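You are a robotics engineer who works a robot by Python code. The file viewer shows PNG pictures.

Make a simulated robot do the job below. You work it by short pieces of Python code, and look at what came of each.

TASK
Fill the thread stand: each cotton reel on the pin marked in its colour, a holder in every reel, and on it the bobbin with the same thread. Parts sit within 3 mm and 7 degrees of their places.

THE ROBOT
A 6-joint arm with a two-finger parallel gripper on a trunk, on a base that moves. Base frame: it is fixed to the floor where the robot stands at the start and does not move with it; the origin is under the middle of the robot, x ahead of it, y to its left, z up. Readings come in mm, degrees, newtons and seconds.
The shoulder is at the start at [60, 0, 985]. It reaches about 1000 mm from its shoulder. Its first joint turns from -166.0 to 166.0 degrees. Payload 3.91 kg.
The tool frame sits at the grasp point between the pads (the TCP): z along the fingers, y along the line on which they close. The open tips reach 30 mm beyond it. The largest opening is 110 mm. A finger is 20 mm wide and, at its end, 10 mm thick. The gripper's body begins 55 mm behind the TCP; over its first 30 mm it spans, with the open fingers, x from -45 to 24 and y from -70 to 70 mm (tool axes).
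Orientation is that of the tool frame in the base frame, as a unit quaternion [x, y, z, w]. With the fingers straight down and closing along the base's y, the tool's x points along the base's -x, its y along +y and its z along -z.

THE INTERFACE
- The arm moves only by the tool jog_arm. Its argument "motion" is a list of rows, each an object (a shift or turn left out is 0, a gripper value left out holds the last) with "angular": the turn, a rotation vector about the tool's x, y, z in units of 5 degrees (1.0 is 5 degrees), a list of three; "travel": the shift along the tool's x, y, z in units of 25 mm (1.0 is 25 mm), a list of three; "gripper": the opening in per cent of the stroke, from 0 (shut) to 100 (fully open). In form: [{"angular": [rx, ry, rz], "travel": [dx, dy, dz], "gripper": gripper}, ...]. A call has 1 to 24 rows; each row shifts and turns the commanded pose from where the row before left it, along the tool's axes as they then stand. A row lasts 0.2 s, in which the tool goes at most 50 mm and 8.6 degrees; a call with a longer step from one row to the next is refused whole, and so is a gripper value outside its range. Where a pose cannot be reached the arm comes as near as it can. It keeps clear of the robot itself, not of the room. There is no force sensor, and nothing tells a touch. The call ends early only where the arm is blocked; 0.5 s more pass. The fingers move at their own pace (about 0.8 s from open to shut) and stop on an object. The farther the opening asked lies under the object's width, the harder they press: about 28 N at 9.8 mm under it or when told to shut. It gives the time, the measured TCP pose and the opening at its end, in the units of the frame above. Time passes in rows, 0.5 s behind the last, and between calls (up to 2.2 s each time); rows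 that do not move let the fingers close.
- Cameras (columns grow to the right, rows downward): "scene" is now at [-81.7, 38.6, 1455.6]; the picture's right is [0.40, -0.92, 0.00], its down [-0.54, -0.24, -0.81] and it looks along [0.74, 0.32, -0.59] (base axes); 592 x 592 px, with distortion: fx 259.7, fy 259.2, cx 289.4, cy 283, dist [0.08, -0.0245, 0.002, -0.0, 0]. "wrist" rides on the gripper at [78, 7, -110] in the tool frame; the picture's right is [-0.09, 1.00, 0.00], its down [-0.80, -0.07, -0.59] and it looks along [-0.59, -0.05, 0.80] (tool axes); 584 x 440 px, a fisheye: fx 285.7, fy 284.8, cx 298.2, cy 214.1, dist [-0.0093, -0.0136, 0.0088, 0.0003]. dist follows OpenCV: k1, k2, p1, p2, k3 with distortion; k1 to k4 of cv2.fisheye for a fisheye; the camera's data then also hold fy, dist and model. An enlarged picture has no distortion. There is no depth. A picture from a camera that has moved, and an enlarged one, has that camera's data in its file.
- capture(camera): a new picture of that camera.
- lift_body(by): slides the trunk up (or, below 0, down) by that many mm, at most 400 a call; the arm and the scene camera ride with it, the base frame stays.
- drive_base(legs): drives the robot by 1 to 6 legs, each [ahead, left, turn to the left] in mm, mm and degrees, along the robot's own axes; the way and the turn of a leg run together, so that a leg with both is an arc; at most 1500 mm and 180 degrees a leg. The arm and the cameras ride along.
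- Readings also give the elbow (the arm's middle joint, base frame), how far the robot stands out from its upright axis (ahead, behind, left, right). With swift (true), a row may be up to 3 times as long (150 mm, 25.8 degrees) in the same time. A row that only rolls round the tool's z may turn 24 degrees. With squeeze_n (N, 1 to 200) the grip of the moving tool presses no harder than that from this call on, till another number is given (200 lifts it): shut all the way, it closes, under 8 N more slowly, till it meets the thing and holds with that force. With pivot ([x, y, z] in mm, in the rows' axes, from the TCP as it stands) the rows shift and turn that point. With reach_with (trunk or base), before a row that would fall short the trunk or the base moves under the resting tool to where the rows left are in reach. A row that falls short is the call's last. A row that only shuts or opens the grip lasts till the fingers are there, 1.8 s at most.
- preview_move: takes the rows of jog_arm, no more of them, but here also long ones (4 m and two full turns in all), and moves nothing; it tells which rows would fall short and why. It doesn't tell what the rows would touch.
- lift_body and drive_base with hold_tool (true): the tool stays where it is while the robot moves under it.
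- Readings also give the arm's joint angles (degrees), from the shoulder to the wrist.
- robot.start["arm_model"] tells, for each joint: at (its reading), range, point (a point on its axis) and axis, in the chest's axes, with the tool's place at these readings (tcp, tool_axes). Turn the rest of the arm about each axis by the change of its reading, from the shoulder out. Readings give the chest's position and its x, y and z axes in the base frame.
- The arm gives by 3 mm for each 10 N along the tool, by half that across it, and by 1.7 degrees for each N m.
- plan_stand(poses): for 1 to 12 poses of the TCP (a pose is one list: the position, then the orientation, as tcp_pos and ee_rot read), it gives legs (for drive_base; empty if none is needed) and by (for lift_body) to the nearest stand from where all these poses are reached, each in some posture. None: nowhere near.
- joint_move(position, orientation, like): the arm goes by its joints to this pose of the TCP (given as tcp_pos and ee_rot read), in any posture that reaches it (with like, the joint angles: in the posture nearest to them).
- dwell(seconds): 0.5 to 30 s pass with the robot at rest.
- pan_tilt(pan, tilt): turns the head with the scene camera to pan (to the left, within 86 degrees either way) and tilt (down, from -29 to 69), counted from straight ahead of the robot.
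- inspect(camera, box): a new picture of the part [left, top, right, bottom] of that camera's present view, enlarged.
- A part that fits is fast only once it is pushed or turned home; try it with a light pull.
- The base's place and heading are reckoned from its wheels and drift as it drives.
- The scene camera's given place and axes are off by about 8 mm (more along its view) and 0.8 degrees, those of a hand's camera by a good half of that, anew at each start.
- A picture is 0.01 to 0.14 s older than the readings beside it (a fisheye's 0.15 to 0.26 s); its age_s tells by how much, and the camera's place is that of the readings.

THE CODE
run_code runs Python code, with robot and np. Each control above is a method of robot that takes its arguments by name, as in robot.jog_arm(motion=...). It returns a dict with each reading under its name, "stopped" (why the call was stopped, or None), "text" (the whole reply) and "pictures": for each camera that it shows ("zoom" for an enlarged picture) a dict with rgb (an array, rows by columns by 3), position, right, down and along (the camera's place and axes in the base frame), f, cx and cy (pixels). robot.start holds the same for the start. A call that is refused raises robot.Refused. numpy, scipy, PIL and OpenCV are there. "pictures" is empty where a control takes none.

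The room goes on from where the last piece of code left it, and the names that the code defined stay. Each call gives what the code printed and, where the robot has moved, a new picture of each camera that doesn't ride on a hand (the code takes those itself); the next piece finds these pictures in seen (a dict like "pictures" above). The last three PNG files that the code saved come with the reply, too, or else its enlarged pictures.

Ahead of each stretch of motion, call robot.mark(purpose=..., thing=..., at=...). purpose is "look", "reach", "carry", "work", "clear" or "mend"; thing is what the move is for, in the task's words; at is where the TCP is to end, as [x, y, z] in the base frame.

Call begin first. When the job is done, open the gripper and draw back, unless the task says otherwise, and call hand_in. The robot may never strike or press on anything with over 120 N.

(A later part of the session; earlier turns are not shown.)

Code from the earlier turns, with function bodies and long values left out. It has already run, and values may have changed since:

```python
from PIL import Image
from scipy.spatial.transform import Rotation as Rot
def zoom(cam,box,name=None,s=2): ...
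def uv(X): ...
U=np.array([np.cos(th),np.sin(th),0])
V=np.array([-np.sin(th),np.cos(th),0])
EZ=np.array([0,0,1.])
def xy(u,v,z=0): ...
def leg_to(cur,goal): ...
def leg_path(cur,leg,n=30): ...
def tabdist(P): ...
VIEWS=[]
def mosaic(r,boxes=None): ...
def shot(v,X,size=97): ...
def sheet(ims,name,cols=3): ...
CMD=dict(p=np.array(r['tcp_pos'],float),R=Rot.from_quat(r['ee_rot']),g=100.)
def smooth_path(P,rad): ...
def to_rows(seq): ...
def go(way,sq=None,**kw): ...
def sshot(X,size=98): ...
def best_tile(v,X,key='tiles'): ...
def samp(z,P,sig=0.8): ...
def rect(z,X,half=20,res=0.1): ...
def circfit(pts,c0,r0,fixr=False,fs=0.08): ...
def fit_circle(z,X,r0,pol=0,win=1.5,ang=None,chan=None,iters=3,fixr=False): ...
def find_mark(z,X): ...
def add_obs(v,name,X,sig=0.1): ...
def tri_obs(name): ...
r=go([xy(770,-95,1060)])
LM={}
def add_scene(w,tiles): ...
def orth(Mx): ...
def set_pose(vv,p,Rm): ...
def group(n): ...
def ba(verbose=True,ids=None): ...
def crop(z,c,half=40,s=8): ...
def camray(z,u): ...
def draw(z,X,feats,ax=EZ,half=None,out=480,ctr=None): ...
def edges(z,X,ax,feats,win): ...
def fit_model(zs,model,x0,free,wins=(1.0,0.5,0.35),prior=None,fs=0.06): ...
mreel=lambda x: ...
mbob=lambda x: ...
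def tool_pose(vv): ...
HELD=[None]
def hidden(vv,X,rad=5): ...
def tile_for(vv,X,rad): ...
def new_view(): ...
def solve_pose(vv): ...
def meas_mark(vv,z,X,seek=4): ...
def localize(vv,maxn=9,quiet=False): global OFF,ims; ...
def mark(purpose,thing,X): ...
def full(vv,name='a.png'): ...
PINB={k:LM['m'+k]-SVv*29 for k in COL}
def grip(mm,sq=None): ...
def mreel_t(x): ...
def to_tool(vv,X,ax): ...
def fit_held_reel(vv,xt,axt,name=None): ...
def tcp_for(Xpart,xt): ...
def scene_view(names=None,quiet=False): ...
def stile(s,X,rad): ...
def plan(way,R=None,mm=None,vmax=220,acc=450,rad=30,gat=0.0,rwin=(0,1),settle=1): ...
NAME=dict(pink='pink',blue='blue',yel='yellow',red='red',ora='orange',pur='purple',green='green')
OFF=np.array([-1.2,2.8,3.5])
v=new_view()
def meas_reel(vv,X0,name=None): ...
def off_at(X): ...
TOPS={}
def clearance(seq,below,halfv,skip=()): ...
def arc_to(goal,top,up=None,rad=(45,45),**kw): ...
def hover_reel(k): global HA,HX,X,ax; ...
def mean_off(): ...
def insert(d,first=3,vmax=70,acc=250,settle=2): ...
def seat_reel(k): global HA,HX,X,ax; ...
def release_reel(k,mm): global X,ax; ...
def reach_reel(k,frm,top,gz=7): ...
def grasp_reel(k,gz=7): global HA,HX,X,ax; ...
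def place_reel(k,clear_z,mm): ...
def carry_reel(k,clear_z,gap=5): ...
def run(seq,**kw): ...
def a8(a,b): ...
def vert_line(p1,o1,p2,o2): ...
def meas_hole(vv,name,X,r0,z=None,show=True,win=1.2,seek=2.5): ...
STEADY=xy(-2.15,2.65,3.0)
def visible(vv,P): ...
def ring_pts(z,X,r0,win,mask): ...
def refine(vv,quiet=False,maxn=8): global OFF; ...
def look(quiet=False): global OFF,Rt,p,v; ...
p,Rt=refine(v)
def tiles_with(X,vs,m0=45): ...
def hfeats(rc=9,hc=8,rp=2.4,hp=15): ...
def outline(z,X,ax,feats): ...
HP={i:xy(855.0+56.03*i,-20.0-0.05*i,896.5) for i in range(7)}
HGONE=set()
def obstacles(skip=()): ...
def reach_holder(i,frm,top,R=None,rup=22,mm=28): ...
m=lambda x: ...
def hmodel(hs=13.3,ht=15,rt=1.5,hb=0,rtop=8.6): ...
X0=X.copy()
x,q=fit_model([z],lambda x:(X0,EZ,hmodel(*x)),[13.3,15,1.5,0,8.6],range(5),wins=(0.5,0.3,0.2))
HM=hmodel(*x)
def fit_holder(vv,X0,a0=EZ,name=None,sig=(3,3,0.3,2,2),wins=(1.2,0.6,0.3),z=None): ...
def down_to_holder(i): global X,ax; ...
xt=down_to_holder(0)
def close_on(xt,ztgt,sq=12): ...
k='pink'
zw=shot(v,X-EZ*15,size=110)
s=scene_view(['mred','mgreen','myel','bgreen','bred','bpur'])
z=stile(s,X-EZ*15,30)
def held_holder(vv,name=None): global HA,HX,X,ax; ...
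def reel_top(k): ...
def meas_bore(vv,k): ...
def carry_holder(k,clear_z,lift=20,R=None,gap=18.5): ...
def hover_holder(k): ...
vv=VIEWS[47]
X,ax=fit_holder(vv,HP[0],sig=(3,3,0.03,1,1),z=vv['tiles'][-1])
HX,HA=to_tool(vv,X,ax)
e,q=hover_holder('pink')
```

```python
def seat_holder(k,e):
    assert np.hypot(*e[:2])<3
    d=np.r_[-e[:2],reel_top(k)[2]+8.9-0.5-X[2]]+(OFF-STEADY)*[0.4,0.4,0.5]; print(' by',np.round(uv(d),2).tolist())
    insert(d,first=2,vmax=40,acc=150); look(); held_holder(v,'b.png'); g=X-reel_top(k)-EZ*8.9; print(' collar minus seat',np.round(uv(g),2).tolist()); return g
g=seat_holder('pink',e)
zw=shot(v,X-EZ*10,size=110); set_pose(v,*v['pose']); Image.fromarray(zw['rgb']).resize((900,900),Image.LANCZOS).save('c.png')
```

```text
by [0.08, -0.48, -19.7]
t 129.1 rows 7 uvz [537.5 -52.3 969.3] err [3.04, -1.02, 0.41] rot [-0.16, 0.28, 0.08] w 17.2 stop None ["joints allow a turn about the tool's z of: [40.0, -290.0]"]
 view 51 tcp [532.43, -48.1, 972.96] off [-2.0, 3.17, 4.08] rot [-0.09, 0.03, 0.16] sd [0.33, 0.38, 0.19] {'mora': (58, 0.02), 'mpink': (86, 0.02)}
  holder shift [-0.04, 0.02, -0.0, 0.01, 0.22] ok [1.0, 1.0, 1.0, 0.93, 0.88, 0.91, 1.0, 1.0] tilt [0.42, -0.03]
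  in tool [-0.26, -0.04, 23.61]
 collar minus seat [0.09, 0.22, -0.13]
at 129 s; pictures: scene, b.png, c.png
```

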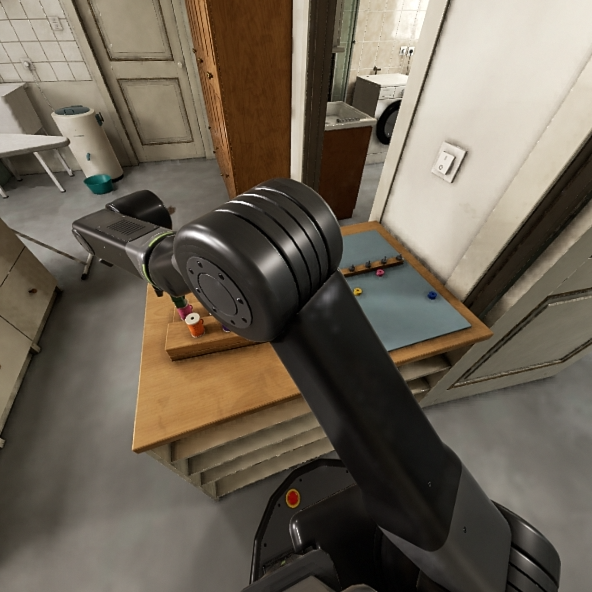

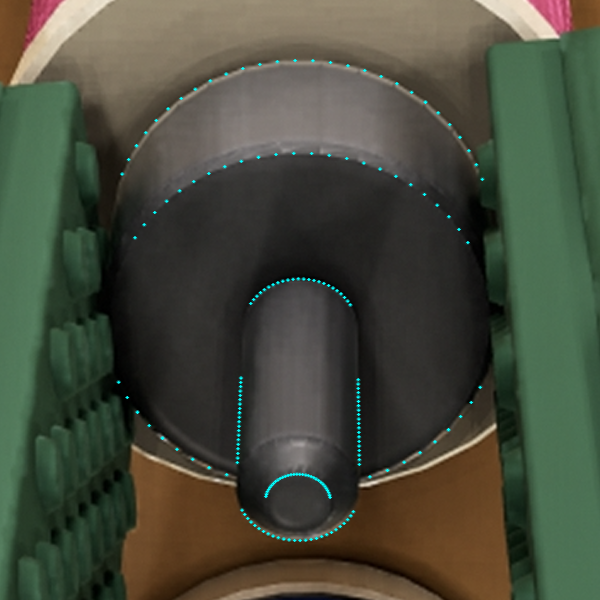

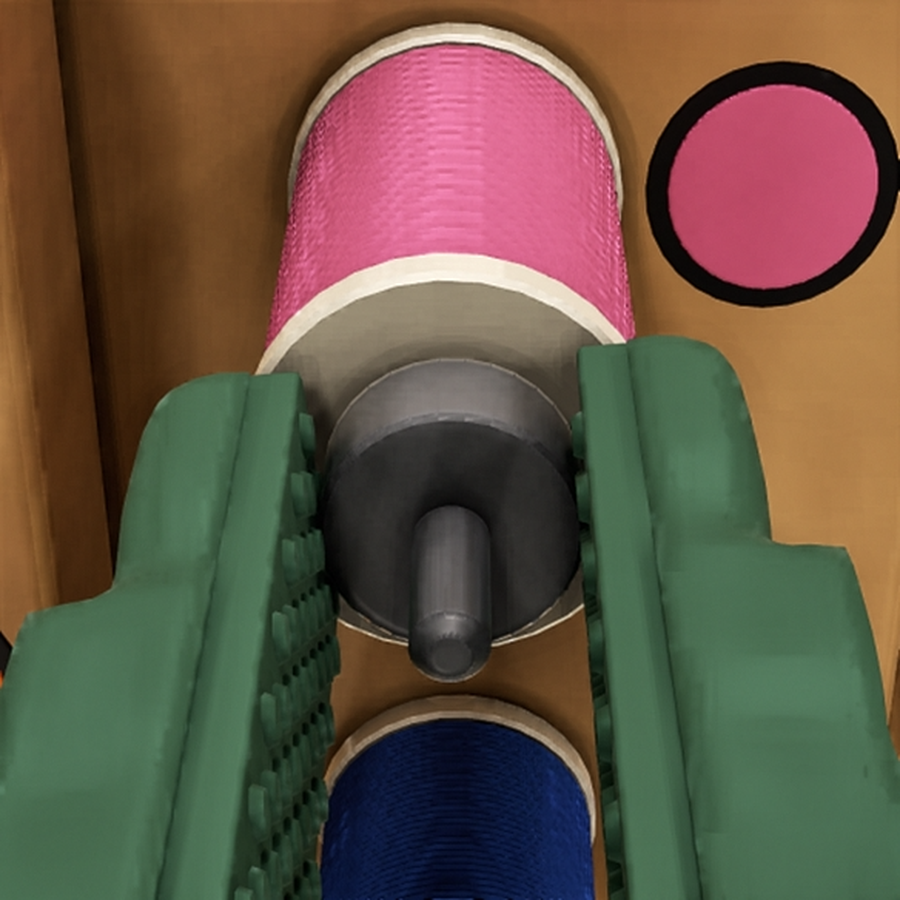

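```python
HS={}
def release_holder(k):
    global X,ax
    mark('clear','holder',CMD['p']+EZ*35)
    grip(28); HELD[0]=None; look(); X,ax=fit_holder(v,np.r_[X[:2],reel_top(k)[2]+8.9],name='c.png',sig=(3,3,0.03,1,1)); HS[k]=X; TOPS[k]=X+EZ*15
    print(' holder from pin',np.round(uv(X-PINB[k]),2).tolist())
def seat_holder(k,e):
    assert np.hypot(*e[:2])<3
    d=np.r_[-e[:2],reel_top(k)[2]+8.9-0.6-X[2]]+(OFF-STEADY)*[0.2,0.2,0.3]; print(' by',np.round(uv(d),2).tolist())
    insert(d,first=2,vmax=40,acc=150); look(); held_holder(v,'b.png'); g=X-reel_top(k)-EZ*8.9; print(' collar minus seat',np.round(uv(g),2).tolist()); return g
def pick_holder(i):
    global X,ax,HX,HA
    X,ax=fit_holder(v,HP[i],sig=(3,3,0.03,0.3,0.3)); HP[i]=np.r_[X[:2],896.5]
    xt=down_to_holder(i); close_on(xt,23.0); look()
    X,ax=fit_holder(v,HP[i],name='a.png',sig=(3,3,0.03,1,1)); HX,HA=to_tool(v,X,ax); print('  in tool',np.round(HX,2).tolist()); HELD[0]=(9,HX[2]-15,HX[2]+25); HGONE.add(i)
    assert 15.5<r['width']<18.8
def place_holder(k,clear_z,**kw):
    carry_holder(k,clear_z,**kw); e,q=hover_holder(k); assert q>0.7
    g=seat_holder(k,e)
    if abs(g[2])<1.0 and np.hypot(*g[:2])<1.3: release_holder(k); return True
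    print('NOT RELEASED')
release_holder('pink')
reach_holder(1,'pink',1006,rup=18)
pick_holder(1)
place_holder('ora',985)
```

```text
t 130.1 rows 1 uvz [537.8 -52.6 969.4] err [3.4, -1.37, 0.51] rot [0.22, -0.06, 0.08] w 27.8 stop None ["joints allow a turn about the tool's z of: [40.0, -290.0]"]
 view 52 tcp [532.97, -48.06, 973.14] off [-1.46, 3.21, 4.25] rot [0.02, -0.14, 0.02] sd [0.31, 0.29, 0.18] {'mora': (39, 0.02), 'mpink': (80, 0.02), 'mblue': (32, 0.05)}
  holder shift [-0.42, -0.09, -0.0, -0.28, -0.17] ok [0.56, 0.78, 1.0, 0.93, 1.0, 0.97, 1.0, 0.92] tilt [-0.17, 0.28]
 holder from pin [-0.29, 0.28, 63.9]
 gap (33.6, [967.0, -20.0, 912.0])
t 133.4 rows 15 uvz [914.9 -24.3 945.5] err [2.48, -1.93, -2.14] rot [-0.0, -0.0, -0.03] w 27.8 stop None ["joints allow a turn about the tool's z of: [80.0, -260.0]"]
 view 53 tcp [911.42, -20.34, 949.78] off [-1.01, 2.01, 2.14] rot [0.05, 0.02, 0.01] sd [0.22, 0.31, 0.43] {'bgreen': (90, 0.04), 'bpur': (90, 0.04), 'bora': (90, 0.04)}
  holder shift [0.18, 0.11, -0.0, -0.03, -0.0] ok [1.0, 1.0, 1.0, 1.0, 1.0, 1.0, 1.0, 1.0] tilt [-0.0, 0.03]
 down by [  0.1   0.4 -30.5]
t 134.7 rows 6 uvz [915.1 -23.4 916.7] err [2.65, -1.38, -0.48] rot [0.14, 0.08, 0.19] w 27.8 stop None ["joints allow a turn about the tool's z of: [80.0, -260.0]"]
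 view 54 tcp [910.86, -19.41, 919.99] off [-1.64, 2.57, 2.82] rot [0.03, 0.01, 0.03] sd [0.18, 0.28, 0.39] {'bgreen': (90, 0.02), 'bpur': (90, 0.03), 'bora': (90, 0.05)}
  holder shift [0.08, -0.11, -0.36, -0.07, 0.07] ok [1.0, 1.0, 1.0, 1.0, 1.0, 0.91, 1.0, 1.0] tilt [0.07, 0.07]
  in tool [-0.43, -0.65, 23.86]
t 136.5 rows 1 uvz [914.6 -24.1 916.8] err [1.78, -1.5, 0.14] rot [-0.14, -0.08, 0.08] w 17.2 stop None ["joints allow a turn about the tool's z of: [80.0, -260.0]"]
 view 55 tcp [911.31, -19.44, 920.1] off [-1.49, 3.13, 3.44] rot [-0.08, -0.04, 0.03] sd [0.18, 0.28, 0.4] {'bgreen': (90, 0.04), 'bpur': (90, 0.04), 'bora': (90, 0.05)}
  holder shift [-0.22, 0.46, -0.0, -0.04, 0.11] ok [1.0, 1.0, 0.96, 1.0, 0.96, 1.0, 1.0, 1.0] tilt [0.11, 0.04]
  in tool [0.34, -0.01, 23.6]
 gap (14.9, [630.0, -136.0, 971.0]) (30.4, [630.0, -136.0, 971.0])
t 140.6 rows 17 uvz [ 564.6 -132.8 1018. ] err [2.07, -0.82, -0.59] rot [-0.14, -0.08, 0.3] w 17.2 stop None ["joints allow a turn about the tool's z of: [40.0, -300.0]"]
 view 56 tcp [560.58, -128.63, 1021.33] off [-1.92, 3.36, 2.74] rot [-0.14, -0.05, 0.01] sd [0.2, 0.17, 0.21] {'mora': (90, 0.02), 'mpink': (32, 0.06), 'mblue': (59, 0.03), 'myel': (74, 0.02)}
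  holder shift [0.45, -0.07, -0.98, -0.04, -0.14] ok [1.0, 1.0, 0.89, 0.88, 0.96, 0.88, 1.0, 1.0] tilt [-0.04, 0.15]
  in tool [-0.12, -0.07, 24.58]
  bore moved [0.13, 0.09] {0: (-0.0, 1.0)} from pin [0.17, 0.14]
 plug tip minus bore [0.59, 0.43, 3.16]
 by [-0.54, -0.29, -17.94]
t 141.9 rows 6 uvz [ 564.4 -132.7 1000.9] err [2.44, -0.42, 0.25] rot [-0.14, -0.08, 0.3] w 17.2 stop None ["joints allow a turn about the tool's z of: [40.0, -300.0]"]
 view 57 tcp [559.96, -129.2, 1004.33] off [-2.0, 3.07, 3.68] rot [-0.15, -0.04, 0.01] sd [0.17, 0.15, 0.18] {'mora': (90, 0.02), 'mpink': (28, 0.02), 'mblue': (59, 0.02), 'myel': (74, 0.02)}
  holder shift [-0.02, 0.01, 0.0, 0.05, 0.09] ok [1.0, 1.0, 0.96, 0.9, 0.88, 0.91, 1.0, 1.0] tilt [0.05, 0.12]
  in tool [-0.09, -0.07, 24.58]
 collar minus seat [-0.08, -0.08, 0.26]
t 142.7 rows 1 uvz [ 564. -133. 1001.] err [2.0, -0.73, 0.35] rot [-0.25, -0.05, 0.3] w 27.9 stop None ["joints allow a turn about the tool's z of: [40.0, -300.0]"]
 view 58 tcp [560.52, -129.05, 1003.79] off [-1.44, 3.23, 3.14] rot [-0.26, -0.12, 0.04] sd [0.17, 0.13, 0.21] {'mora': (90, 0.02), 'mpur': (30, 0.02), 'mblue': (59, 0.04), 'myel': (74, 0.03)}
  holder shift [0.39, 0.2, -0.0, -0.05, -0.03] ok [0.78, 0.78, 1.0, 0.93, 0.92, 0.91, 1.0, 1.0] tilt [-0.03, 0.05]
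 holder from pin [0.48, 0.25, 63.9]
at 143 s; pictures: scene, a.png, b.png, c.png
```

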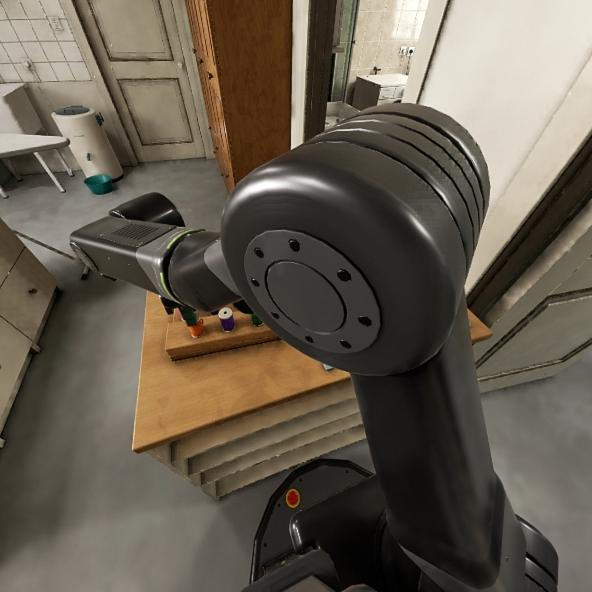

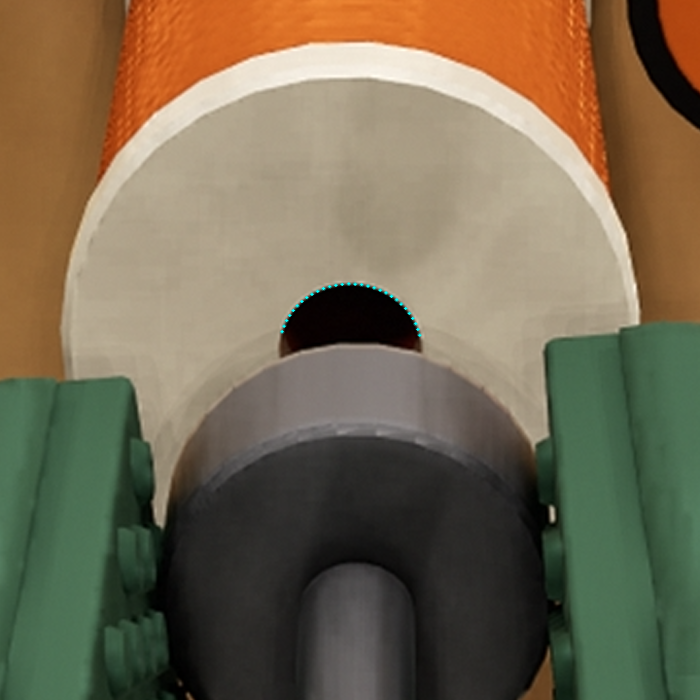

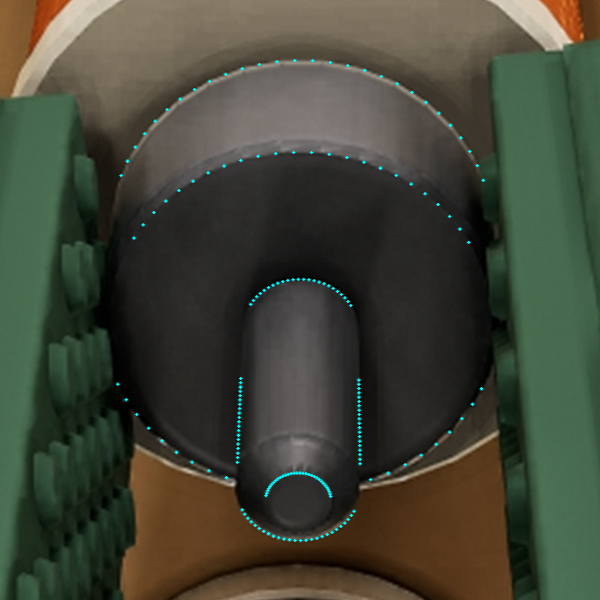

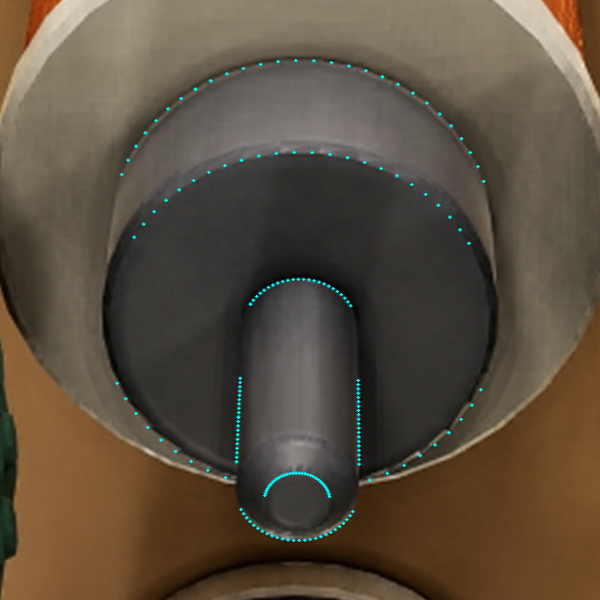

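```python
def fit_holder(vv,X0,a0=EZ,name=None,sig=(3,3,0.3,2,2),wins=(1.2,0.6,0.3),z=None):
    if z is None: z=shot(vv,X0+a0*3,size=84); set_pose(vv,*vv['pose'])
    def m(x): return (X0+xy(*x[:3]),Rot.from_rotvec(np.radians(x[3]*U+x[4]*V)).apply(a0),HM)
    m0=lambda x:(m(x)[0],m(x)[1],HM[:4])
    x,q=fit_model([z],m0,np.zeros(5),[0,1],wins=wins[:2])
    x,q=fit_model([z],m,x,[0,1,3,4],wins=(0.5,wins[2],0.22),prior=lambda x:x/np.array(sig)*2); X,ax,ft=m(x)
    if name: Image.fromarray(draw(z,X,ft,ax,out=500)).save(name)
    print('  holder shift',np.round(x,2).tolist(),'ok',round(np.mean([b for a,b in q.values()]),2),'tilt',np.round(np.degrees(uv(ax)[:2]),2).tolist())
    assert np.mean([b for a,b in q.values()])>0.6
    return X,ax
reach_holder(2,'ora',1036,rup=18)
pick_holder(2)
place_holder('blue',956)
```

```text
gap (33.2, [1023.0, -20.0, 912.0])
t 146.8 rows 17 uvz [970.  -22.7 946.6] err [1.42, -0.13, -1.06] rot [-0.25, -0.05, 0.3] w 27.9 stop None ["joints allow a turn about the tool's z of: [80.0, -250.0]"]
 view 59 tcp [967.04, -19.07, 950.38] off [-1.51, 3.45, 2.71] rot [-0.15, -0.0, -0.0] sd [0.29, 0.27, 0.3] {'bpur': (90, 0.04), 'byel': (90, 0.03), 'bora': (90, 0.08)}
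  holder shift [0.25, 0.16, 0.0, -0.01, 0.06] ok 1.0 tilt [0.06, 0.01]
 down by [  0.3  -0.3 -30.8]
t 148.4 rows 6 uvz [969.  -23.7 915.3] err [0.15, -0.87, -1.53] rot [-0.25, -0.05, 0.3] w 27.9 stop None ["joints allow a turn about the tool's z of: [80.0, -250.0]"]
 view 60 tcp [965.77, -20.1, 919.15] off [-3.12, 2.76, 2.32] rot [0.01, 0.05, -0.02] sd [0.32, 0.39, 0.29] {'bpur': (90, 0.02), 'byel': (90, 0.02)}
  holder shift [0.2, -0.08, 0.0, 0.22, 0.24] ok 1.0 tilt [0.24, -0.22]
  in tool [-1.76, 0.07, 22.65]
t 149.4 rows 1 uvz [971.1 -24.3 915.9] err [1.11, -1.51, -1.14] rot [0.28, 0.16, 0.19] w 17.4 stop None ["joints allow a turn about the tool's z of: [80.0, -250.0]"]
 view 61 tcp [966.86, -20.19, 919.88] off [-3.09, 2.6, 2.84] rot [-0.06, 0.13, 0.16] sd [0.33, 0.39, 0.29] {'bpur': (90, 0.03), 'byel': (90, 0.05)}
  holder shift [-0.48, -0.18, 0.0, 0.02, -0.18] ok 1.0 tilt [-0.18, -0.02]
  in tool [-0.02, 0.09, 23.38]
 gap (14.8, [672.0, -62.0, 941.0]) (30.2, [741.0, -68.0, 941.0])
t 153.4 rows 16 uvz [605.3 -58.2 987.3] err [1.39, -0.73, -1.09] rot [0.06, 0.22, 0.08] w 16.9 stop None ["joints allow a turn about the tool's z of: [50.0, -290.0]"]
 view 62 tcp [601.16, -54.12, 991.56] off [-2.75, 3.31, 3.18] rot [0.12, 0.14, 0.01] sd [0.2, 0.25, 0.1] {'mora': (90, 0.02), 'mpink': (72, 0.02), 'mpur': (60, 0.02), 'mblue': (90, 0.02)}
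  holder shift [0.05, -0.09, 0.0, 0.26, -0.02] ok 0.9 tilt [-0.18, -0.45]
  in tool [-0.07, 0.0, 23.38]
  bore moved [0.19, 0.13] {0: (0.0, 1.0)} from pin [-0.27, 0.63]
 plug tip minus bore [-0.72, 0.67, 4.58]
 by [0.61, -0.54, -19.22]
t 154.9 rows 7 uvz [607.2 -58.6 968.5] err [2.68, -0.58, -0.67] rot [0.06, 0.22, 0.08] w 16.9 stop None ["joints allow a turn about the tool's z of: [50.0, -290.0]"]
 view 63 tcp [602.56, -54.47, 972.65] off [-1.95, 3.51, 3.48] rot [0.09, 0.17, 0.0] sd [0.17, 0.22, 0.09] {'mora': (90, 0.02), 'mpink': (69, 0.04), 'mpur': (61, 0.02), 'mblue': (89, 0.02)}
  holder shift [-0.01, -0.01, 0.0, -0.11, 0.08] ok 0.91 tilt [-0.07, -0.31]
  in tool [-0.06, -0.0, 23.38]
 collar minus seat [0.58, 0.13, -0.24]
t 155.7 rows 1 uvz [606.8 -58.8 968.7] err [2.29, -0.81, -0.47] rot [0.06, 0.22, 0.08] w 28.1 stop None ["joints allow a turn about the tool's z of: [50.0, -290.0]"]
 view 64 tcp [602.14, -54.66, 972.79] off [-2.37, 3.32, 3.63] rot [-0.02, 0.11, 0.01] sd [0.17, 0.19, 0.09] {'mora': (90, 0.02), 'mpink': (69, 0.04), 'mpur': (39, 0.04), 'mblue': (80, 0.02), 'myel': (33, 0.02)}
  holder shift [-0.52, -0.25, 0.0, -0.18, -0.27] ok 0.91 tilt [-0.27, 0.18]
 holder from pin [-0.22, 0.5, 63.9]
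at 156 s; pictures: scene, a.png, b.png, c.png
```

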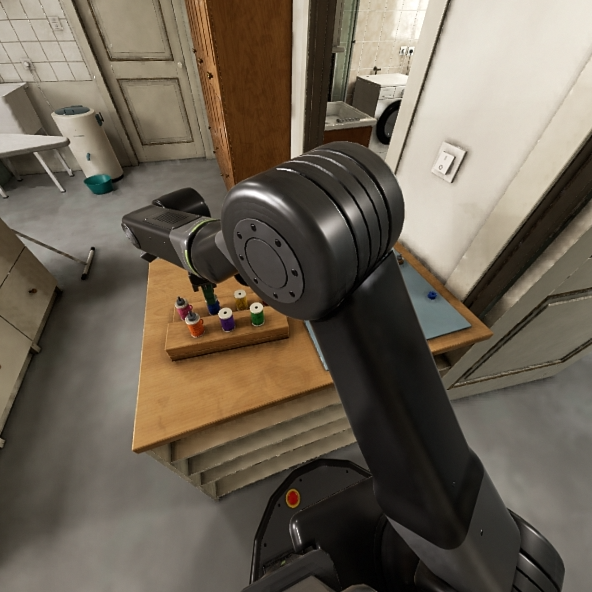

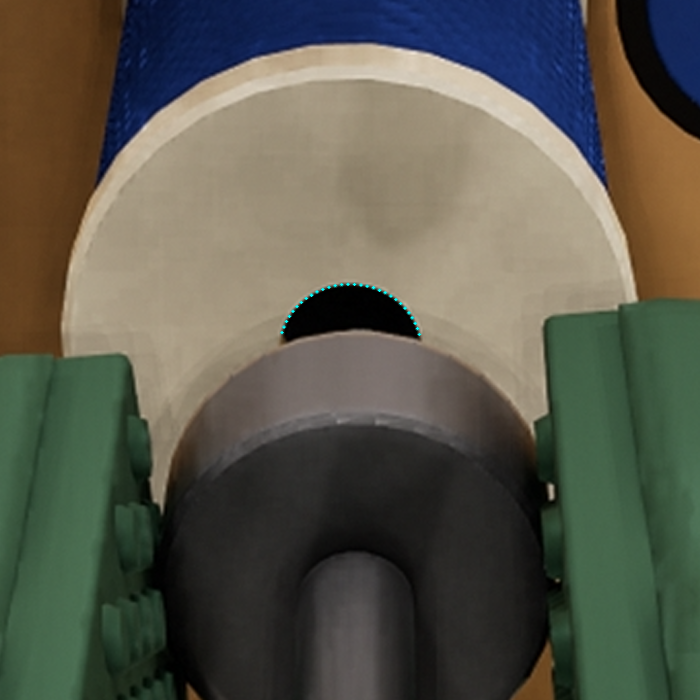

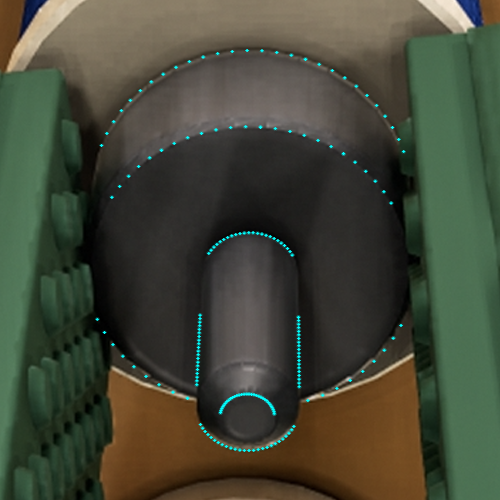

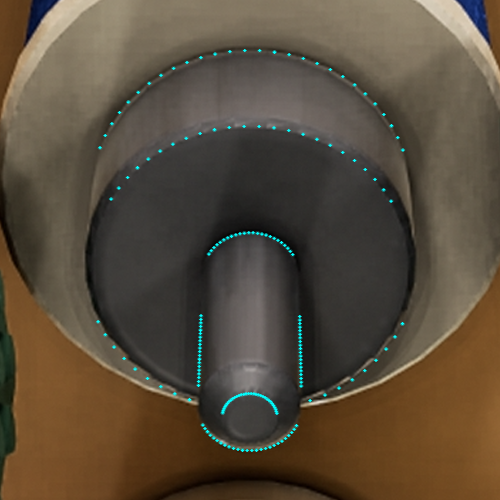

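```python
reach_holder(3,'blue',1006,rup=18)
pick_holder(3)
place_holder('pur',985)
```

```text
gap (33.6, [1079.0, -20.0, 912.0])
t 159.8 rows 16 uvz [1027.6  -21.8  946.2] err [2.32, 0.76, -1.67] rot [0.06, 0.22, 0.08] w 28.1 stop None ["joints allow a turn about the tool's z of: [90.0, -250.0]"]
 view 65 tcp [1023.46, -19.64, 950.08] off [-1.82, 2.96, 2.21] rot [0.02, -0.0, 0.01] sd [0.62, 0.47, 1.0] {'byel': (90, 0.02)}
  holder shift [-0.01, 0.04, 0.0, -0.08, -0.35] ok 1.0 tilt [-0.35, 0.08]
 down by [ -0.4  -0.1 -30.7]
t 161.1 rows 6 uvz [1024.8  -21.4  915.1] err [-0.03, 1.37, -2.03] rot [0.06, 0.22, 0.08] w 28.1 stop None ["joints allow a turn about the tool's z of: [90.0, -250.0]"]
 view 66 tcp [1022.03, -19.77, 918.88] off [-2.82, 2.96, 1.74] rot [0.02, 0.03, -0.01] sd [0.65, 0.45, 0.93] {'byel': (90, 0.02)}
  holder shift [0.03, -0.15, 0.0, -0.03, -0.43] ok 0.99 tilt [-0.43, 0.03]
  in tool [-1.09, -0.5, 22.38]
t 162.4 rows 1 uvz [1025.2  -23.5  915.6] err [-0.4, -0.34, -1.91] rot [-0.16, 0.28, 0.08] w 17.2 stop None ["joints allow a turn about the tool's z of: [90.0, -250.0]"]
 view 67 tcp [1022.81, -20.68, 919.44] off [-2.8, 2.5, 1.93] rot [-0.01, 0.0, -0.01] sd [0.64, 0.45, 0.92] {'byel': (90, 0.02)}
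  holder shift [-0.42, -0.58, 0.0, -0.1, -0.48] ok 0.95 tilt [-0.48, 0.1]
  in tool [0.15, -0.01, 22.94]
 gap (13.2, [699.0, -143.0, 971.0]) (27.9, [699.0, -143.0, 971.0])
t 166.7 rows 18 uvz [ 634.3 -140.2 1018.8] err [2.6, -0.86, 0.9] rot [-0.19, 0.17, 0.08] w 17.2 stop None ["joints allow a turn about the tool's z of: [50.0, -290.0]"]
 view 68 tcp [628.67, -134.95, 1021.08] off [-2.99, 4.43, 3.18] rot [-0.16, 0.14, -0.03] sd [0.16, 0.14, 0.15] {'mora': (72, 0.02), 'mpur': (90, 0.02), 'mblue': (33, 0.04), 'myel': (60, 0.02), 'mred': (74, 0.02)}
  holder shift [0.02, 0.01, 0.0, -0.08, 0.01] ok 0.9 tilt [-0.34, 0.33]
  in tool [0.13, 0.0, 22.94]
  bore moved [0.16, 0.06] {0: (0.0, 0.97)} from pin [-0.14, -0.63]
 plug tip minus bore [-0.9, 1.53, 4.58]
 by [0.73, -1.18, -19.22]
t 168.2 rows 7 uvz [ 635.  -140.5  999.4] err [2.65, 0.05, 0.72] rot [-0.19, 0.17, 0.08] w 17.2 stop None ["joints allow a turn about the tool's z of: [50.0, -290.0]"]
 view 69 tcp [629.84, -137.05, 1003.07] off [-2.55, 3.5, 4.39] rot [-0.15, 0.08, -0.02] sd [0.17, 0.13, 0.15] {'mora': (68, 0.02), 'mpur': (90, 0.02), 'myel': (59, 0.02), 'mred': (73, 0.02)}
  holder shift [-0.0, 0.04, 0.0, 0.09, -0.04] ok 0.89 tilt [-0.43, 0.23]
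  in tool [0.14, 0.04, 22.94]
 collar minus seat [0.16, -0.4, 0.67]
t 169.3 rows 1 uvz [ 634.8 -141.   998.4] err [2.46, -0.42, -0.28] rot [-0.11, 0.03, -0.03] w 27.9 stop None ["joints allow a turn about the tool's z of: [50.0, -290.0]"]
 view 70 tcp [630.32, -137.18, 1002.15] off [-2.06, 3.38, 3.47] rot [-0.15, 0.11, -0.04] sd [0.17, 0.14, 0.16] {'mora': (68, 0.02), 'mpur': (81, 0.02), 'myel': (59, 0.02), 'mred': (73, 0.04)}
  holder shift [0.46, -0.0, 0.0, -0.08, 0.07] ok 0.92 tilt [0.07, 0.08]
 holder from pin [0.47, -1.03, 63.9]
at 169 s; pictures: scene, a.png, b.png, c.png
```

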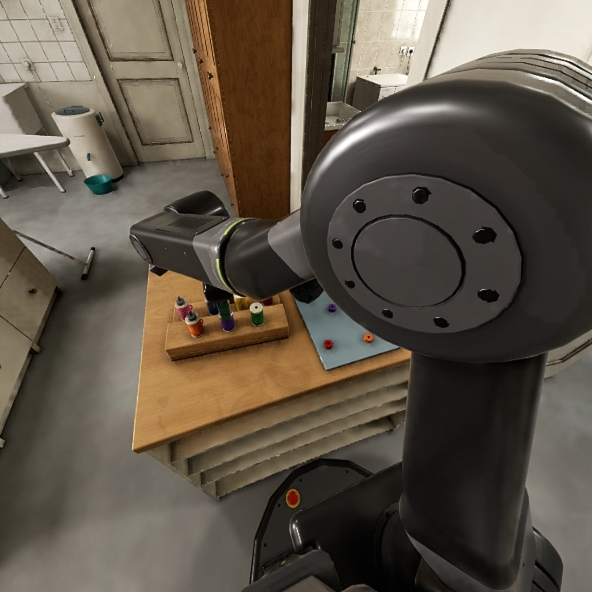

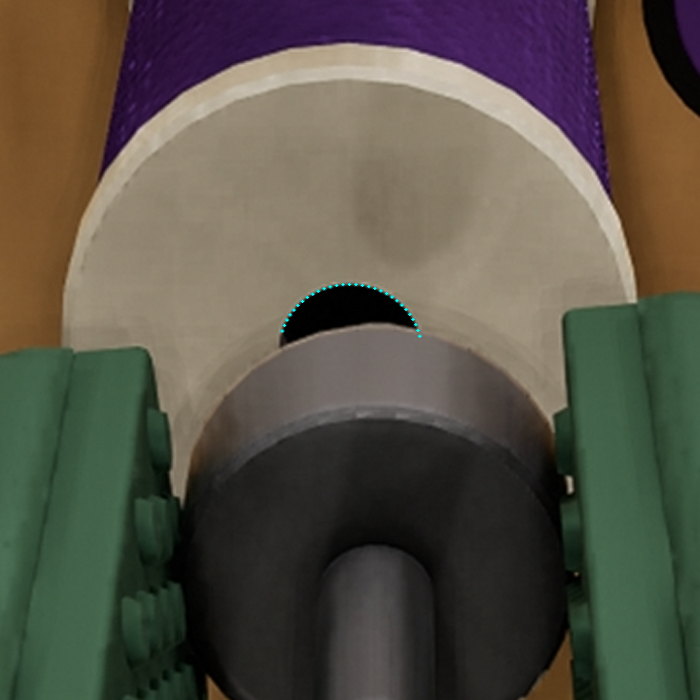

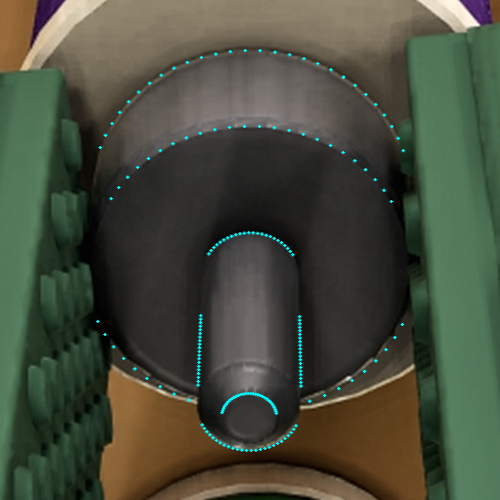

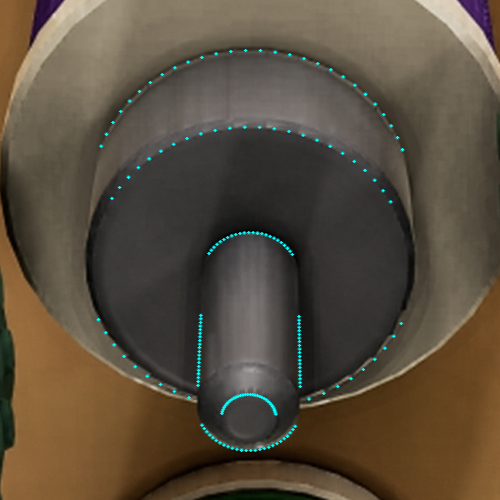

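```python
def holder_depth(vv,X0,z):
    m=lambda x:(X0+xy(*x),EZ,HM); x,q=fit_model([z],m,np.zeros(3),range(3),wins=(0.4,0.3,0.22)); return x
for i in (46,54,60,66,47,55,61,67):
    vv=VIEWS[i]; j={46:0,47:0,54:1,55:1,60:2,61:2,66:3,67:3}[i]; z=vv['tiles'][-1]; X_,_=fit_holder(vv,HP[j],sig=(3,3,.03,.05,.05),z=z); print(i,np.round(holder_depth(vv,X_,z),2).tolist(),np.round(vv['sd'][2],2))
def steady(k): return xy(-1.95,3.15,3.4) if k in('ora','pur','green') else xy(-2.05,2.9,3.4)
def seat_holder(k,e):
    assert np.hypot(*e[:2])<3
    d=np.r_[-e[:2],reel_top(k)[2]+8.9-0.7-X[2]]+(OFF-steady(k))*0.5; print(' by',np.round(uv(d),2).tolist())
    insert(d,first=2,vmax=40,acc=150); look(); held_holder(v,'b.png'); g=X-reel_top(k)-EZ*8.9; print(' collar minus seat',np.round(uv(g),2).tolist()); return g
STEADY=xy(-2.3,3.2,3.3)
reach_holder(4,'pur',1036,rup=18)
pick_holder(4); print('depth check',holder_depth(v,X,v['tiles'][-1]))
```

```text
holder shift [-0.1, 0.09, 0.0, 0.0, -0.01] ok 0.99 tilt [-0.01, -0.0]
46 [0.07, -0.01, -0.14] 0.44
  holder shift [-0.11, -0.08, 0.0, -0.01, -0.01] ok 0.98 tilt [-0.01, 0.01]
54 [0.18, -0.02, -0.33] 0.39
  holder shift [0.21, -0.08, 0.0, 0.19, 0.23] ok 1.0 tilt [0.23, -0.19]
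60 [-0.11, -0.0, 0.22] 0.29
  holder shift [0.03, -0.15, 0.0, -0.0, -0.4] ok 0.99 tilt [-0.4, 0.0]
66 [0.49, -0.06, -0.92] 0.93
  holder shift [0.16, 0.04, 0.0, -0.0, 0.38] ok 0.98 tilt [0.38, 0.0]
47 [-0.36, 0.04, 0.71] 0.43
  holder shift [-0.22, 0.46, 0.0, -0.01, 0.02] ok 0.99 tilt [0.02, 0.01]
55 [-0.05, 0.01, 0.09] 0.4
  holder shift [-0.48, -0.18, 0.0, 0.0, -0.18] ok 1.0 tilt [-0.18, -0.0]
61 [0.21, -0.02, -0.41] 0.29
  holder shift [-0.42, -0.57, 0.0, -0.01, -0.48] ok 0.95 tilt [-0.48, 0.01]
67 [0.51, -0.06, -1.0] 0.92
 gap (33.3, [1135.0, -20.0, 912.0])
t 173.8 rows 18 uvz [1082.7  -22.2  946.8] err [1.25, 0.35, -1.47] rot [-0.08, 0.14, -0.03] w 27.9 stop None ["joints allow a turn about the tool's z of: [90.0, -240.0]"]
 view 71 tcp [1079.21, -19.66, 950.16] off [-2.21, 2.92, 1.89] rot [0.02, 0.0, -0.0] sd [0.46, 0.57, 1.02] {'byel': (90, 0.02)}
  holder shift [0.03, -0.06, 0.0, 0.12, -0.12] ok 1.0 tilt [-0.12, -0.12]
 down by [ -0.3  -0.3 -30.9]
t 175.1 rows 6 uvz [1082.6  -22.   916.6] err [1.4, 0.81, -0.72] rot [-0.08, 0.14, -0.03] w 27.9 stop None ["joints allow a turn about the tool's z of: [90.0, -240.0]"]
 view 72 tcp [1078.12, -20.58, 919.53] off [-3.04, 2.27, 2.2] rot [-0.01, 0.02, -0.01] sd [0.44, 0.58, 0.95] {'byel': (90, 0.02)}
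  holder shift [-0.13, -0.16, 0.0, 0.1, -0.21] ok 1.0 tilt [-0.21, -0.1]
  in tool [-0.91, 0.16, 23.03]
t 176.3 rows 1 uvz [1083.1  -22.3  915.3] err [1.32, 0.42, -2.01] rot [-0.0, -0.0, -0.03] w 16.9 stop None ["joints allow a turn about the tool's z of: [90.0, -240.0]"]
 view 73 tcp [1079.26, -19.91, 919.14] off [-2.53, 2.8, 1.83] rot [0.02, -0.01, 0.0] sd [0.44, 0.58, 0.95] {'byel': (90, 0.02)}
  holder shift [0.04, 0.35, 0.0, 0.28, -0.0] ok 0.98 tilt [-0.0, -0.28]
  in tool [0.08, -0.01, 22.64]
depth check [ 0.1 -0.  -0.1]
at 176 s; pictures: scene, b.png, a.png
```

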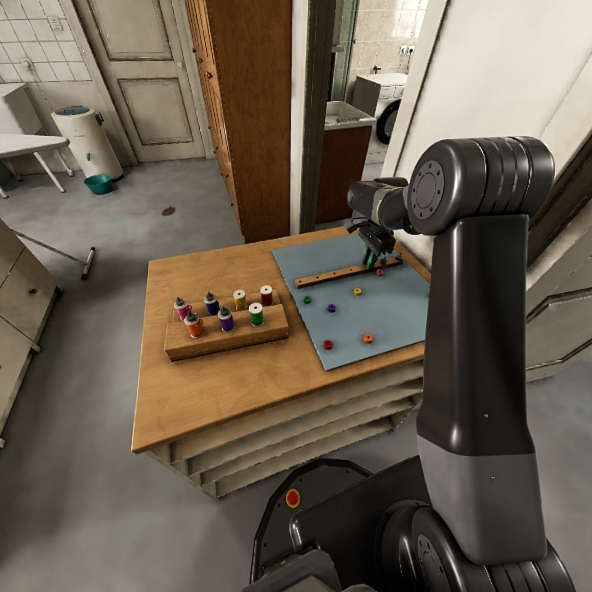

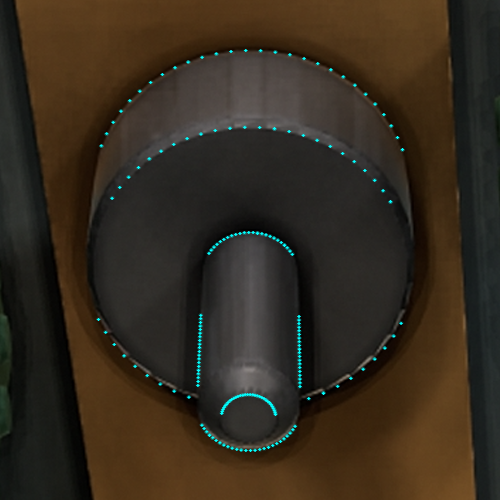

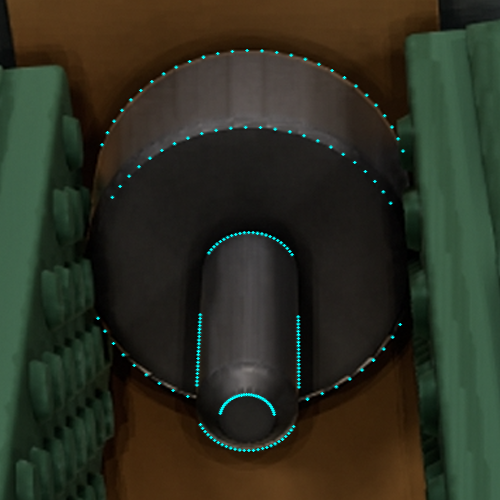

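```python
ok=place_holder('yel',956)
if ok:
    reach_holder(5,'yel',1006,rup=18)
    pick_holder(5); dz=holder_depth(v,X,v['tiles'][-1]); print('depth check',dz)
    zs_=zoom('scene',[340,140,500,300],'d.png'); print(r['joint angles'])
```

```text
gap (13.5, [741.0, -68.0, 941.0]) (4.1, [1107.0, -51.0, 883.0])
Traceback (most recent call last):
  File "code58", line 2, in <module>
    ok=place_holder('yel',956)
  File "code54", line 19, in place_holder
    carry_holder(k,clear_z,**kw); e,q=hover_holder(k); assert q>0.7
    ~~~~~~~~~~~~^^^^^^^^^^^^^^^^
  File "code52", line 16, in carry_holder
    g1,g2=clearance(seq,HX[2]+25,3,skip=[k]),clearance(seq,33,24,skip=[k]); print(' gap',g1,g2); assert g1[0]>7 and g2[0]>8
                                                                                                        ^^^^^^^^^^^^^^^^^^^
AssertionError
at 176 s; pictures: none, as the robot has not moved
```

```python
def carry_holder(k,clear_z,lift=20,R=None,gap=18.5):
    R_=CMD['R'] if R is None else R
    seat=reel_top(k)+EZ*8.9-R_.apply(HX); hov=seat+EZ*gap; o=STEADY; mark('carry',f'holder to the {NAME[k]} reel',seat-o)
    top=clear_z+16+(seat[2]-reel_top(k)[2])-o[2]; p0=CMD['p']; g=hov-o
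    seq=plan([np.r_[p0[:2],top],np.r_[g[:2],top],g],R=R,rad=[min(45,top-p0[2]-lift),min(30,top-g[2])],settle=3,vmax=235,rwin=(0.2,0.8))
    g1,g2=clearance(seq,HX[2]+25,3,skip=[k,'bpink']),clearance(seq,33,24,skip=[k,'bpink']); print(' gap',g1,g2); assert g1[0]>7 and g2[0]>8
    run(seq)
ok=place_holder('yel',956)
if ok:
    reach_holder(5,'yel',1006,rup=18)
    pick_holder(5); dz=holder_depth(v,X,v['tiles'][-1]); print('depth check',dz)
    zs_=zoom('scene',[340,140,500,300],'d.png'); print(r['joint angles'])
```

```text
gap (13.5, [741.0, -68.0, 941.0]) (28.1, [741.0, -68.0, 941.0])
t 180.4 rows 17 uvz [675.7 -65.8 987. ] err [1.16, -0.55, -0.32] rot [-0.0, -0.0, -0.03] w 16.9 stop None ["joints allow a turn about the tool's z of: [50.0, -280.0]"]
 view 74 tcp [670.91, -62.17, 990.62] off [-3.61, 3.1, 3.3] rot [-0.02, 0.0, -0.04] sd [0.2, 0.25, 0.1] {'mpur': (90, 0.02), 'mblue': (71, 0.02), 'mgreen': (58, 0.04), 'myel': (90, 0.02)}
  holder shift [0.0, 0.01, 0.0, 0.03, -0.11] ok 0.9 tilt [-0.11, -0.27]
  in tool [0.08, 0.0, 22.64]
  bore moved [0.34, 0.07] {0: (-0.0, 0.97)} from pin [0.55, -0.19]
 plug tip minus bore [-1.6, -0.06, 4.4]
 by [0.83, 0.16, -19.25]
t 181.9 rows 7 uvz [677.1 -64.9 967.7] err [1.74, 0.17, -0.37] rot [-0.11, 0.03, -0.03] w 16.9 stop None ["joints allow a turn about the tool's z of: [50.0, -280.0]"]
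 view 75 tcp [673.37, -61.62, 972.11] off [-1.97, 3.48, 4.05] rot [-0.04, -0.0, -0.01] sd [0.17, 0.22, 0.09] {'mpur': (90, 0.02), 'mblue': (69, 0.02), 'mgreen': (62, 0.04), 'myel': (90, 0.02)}
  holder shift [0.0, -0.01, 0.0, -0.12, -0.02] ok 0.89 tilt [-0.12, -0.13]
  in tool [0.08, -0.01, 22.64]
 collar minus seat [0.82, 0.35, -0.0]
t 182.7 rows 1 uvz [676.9 -65.3 966.6] err [1.6, -0.22, -1.47] rot [-0.03, -0.11, -0.03] w 28.3 stop None ["joints allow a turn about the tool's z of: [50.0, -280.0]"]
 view 76 tcp [673.05, -61.75, 971.02] off [-2.29, 3.35, 2.96] rot [-0.2, -0.04, -0.03] sd [0.16, 0.2, 0.08] {'mpur': (90, 0.02), 'mblue': (69, 0.02), 'mgreen': (39, 0.03), 'myel': (82, 0.02), 'mred': (31, 0.02)}
  holder shift [0.0, 0.04, 0.0, -0.08, -0.2] ok 0.91 tilt [-0.2, 0.08]
 holder from pin [1.37, 0.2, 63.9]
 gap (33.3, [1191.0, -20.0, 912.0])
t 186.8 rows 17 uvz [1140.3  -22.5  947.4] err [2.76, 0.08, -0.95] rot [-0.11, 0.03, -0.03] w 28.3 stop None ["joints allow a turn about the tool's z of: [100.0, -240.0]"]
 view 77 tcp [1136.59, -20.32, 950.58] off [-0.95, 2.26, 2.23] rot [-0.0, -0.04, 0.06] sd [0.25, 0.36, 0.51] {'bpink': (87, 0.04), 'bblue': (90, 0.04)}
  holder shift [0.21, 0.02, 0.0, 0.13, 0.08] ok 0.98 tilt [0.08, -0.13]
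 down by [ -0.9   0.2 -31.2]
t 188.1 rows 6 uvz [1138.8  -21.2  915.4] err [2.18, 1.26, -1.72] rot [-0.11, 0.03, -0.03] w 28.3 stop None ["joints allow a turn about the tool's z of: [100.0, -240.0]"]
 view 78 tcp [1134.79, -19.84, 919.43] off [-1.83, 2.58, 2.31] rot [-0.01, -0.01, 0.06] sd [0.19, 0.3, 0.51] {'bpink': (80, 0.03), 'bblue': (90, 0.03)}
  holder shift [0.08, 0.0, 0.0, 0.17, 0.21] ok 1.0 tilt [0.21, -0.17]
  in tool [-0.65, -0.38, 22.93]
t 189.3 rows 1 uvz [1137.9  -23.6  915. ] err [0.88, -0.83, -2.16] rot [-0.11, 0.03, -0.03] w 17.0 stop None ["joints allow a turn about the tool's z of: [100.0, -240.0]"]
 view 79 tcp [1134.99, -20.24, 918.58] off [-2.08, 2.53, 1.42] rot [0.02, 0.02, 0.05] sd [0.18, 0.3, 0.51] {'bpink': (79, 0.03), 'bblue': (90, 0.04)}
  holder shift [0.05, -0.04, 0.0, -0.27, 0.18] ok 1.0 tilt [0.18, 0.27]
  in tool [-0.43, -0.04, 22.08]
depth check [-0.1  0.   0.1]
[-69.0, 54.1, 0.0, 53.4, 0.1, 72.4, 70.4]
at 189 s; pictures: scene, b.png, a.png, d.png
```

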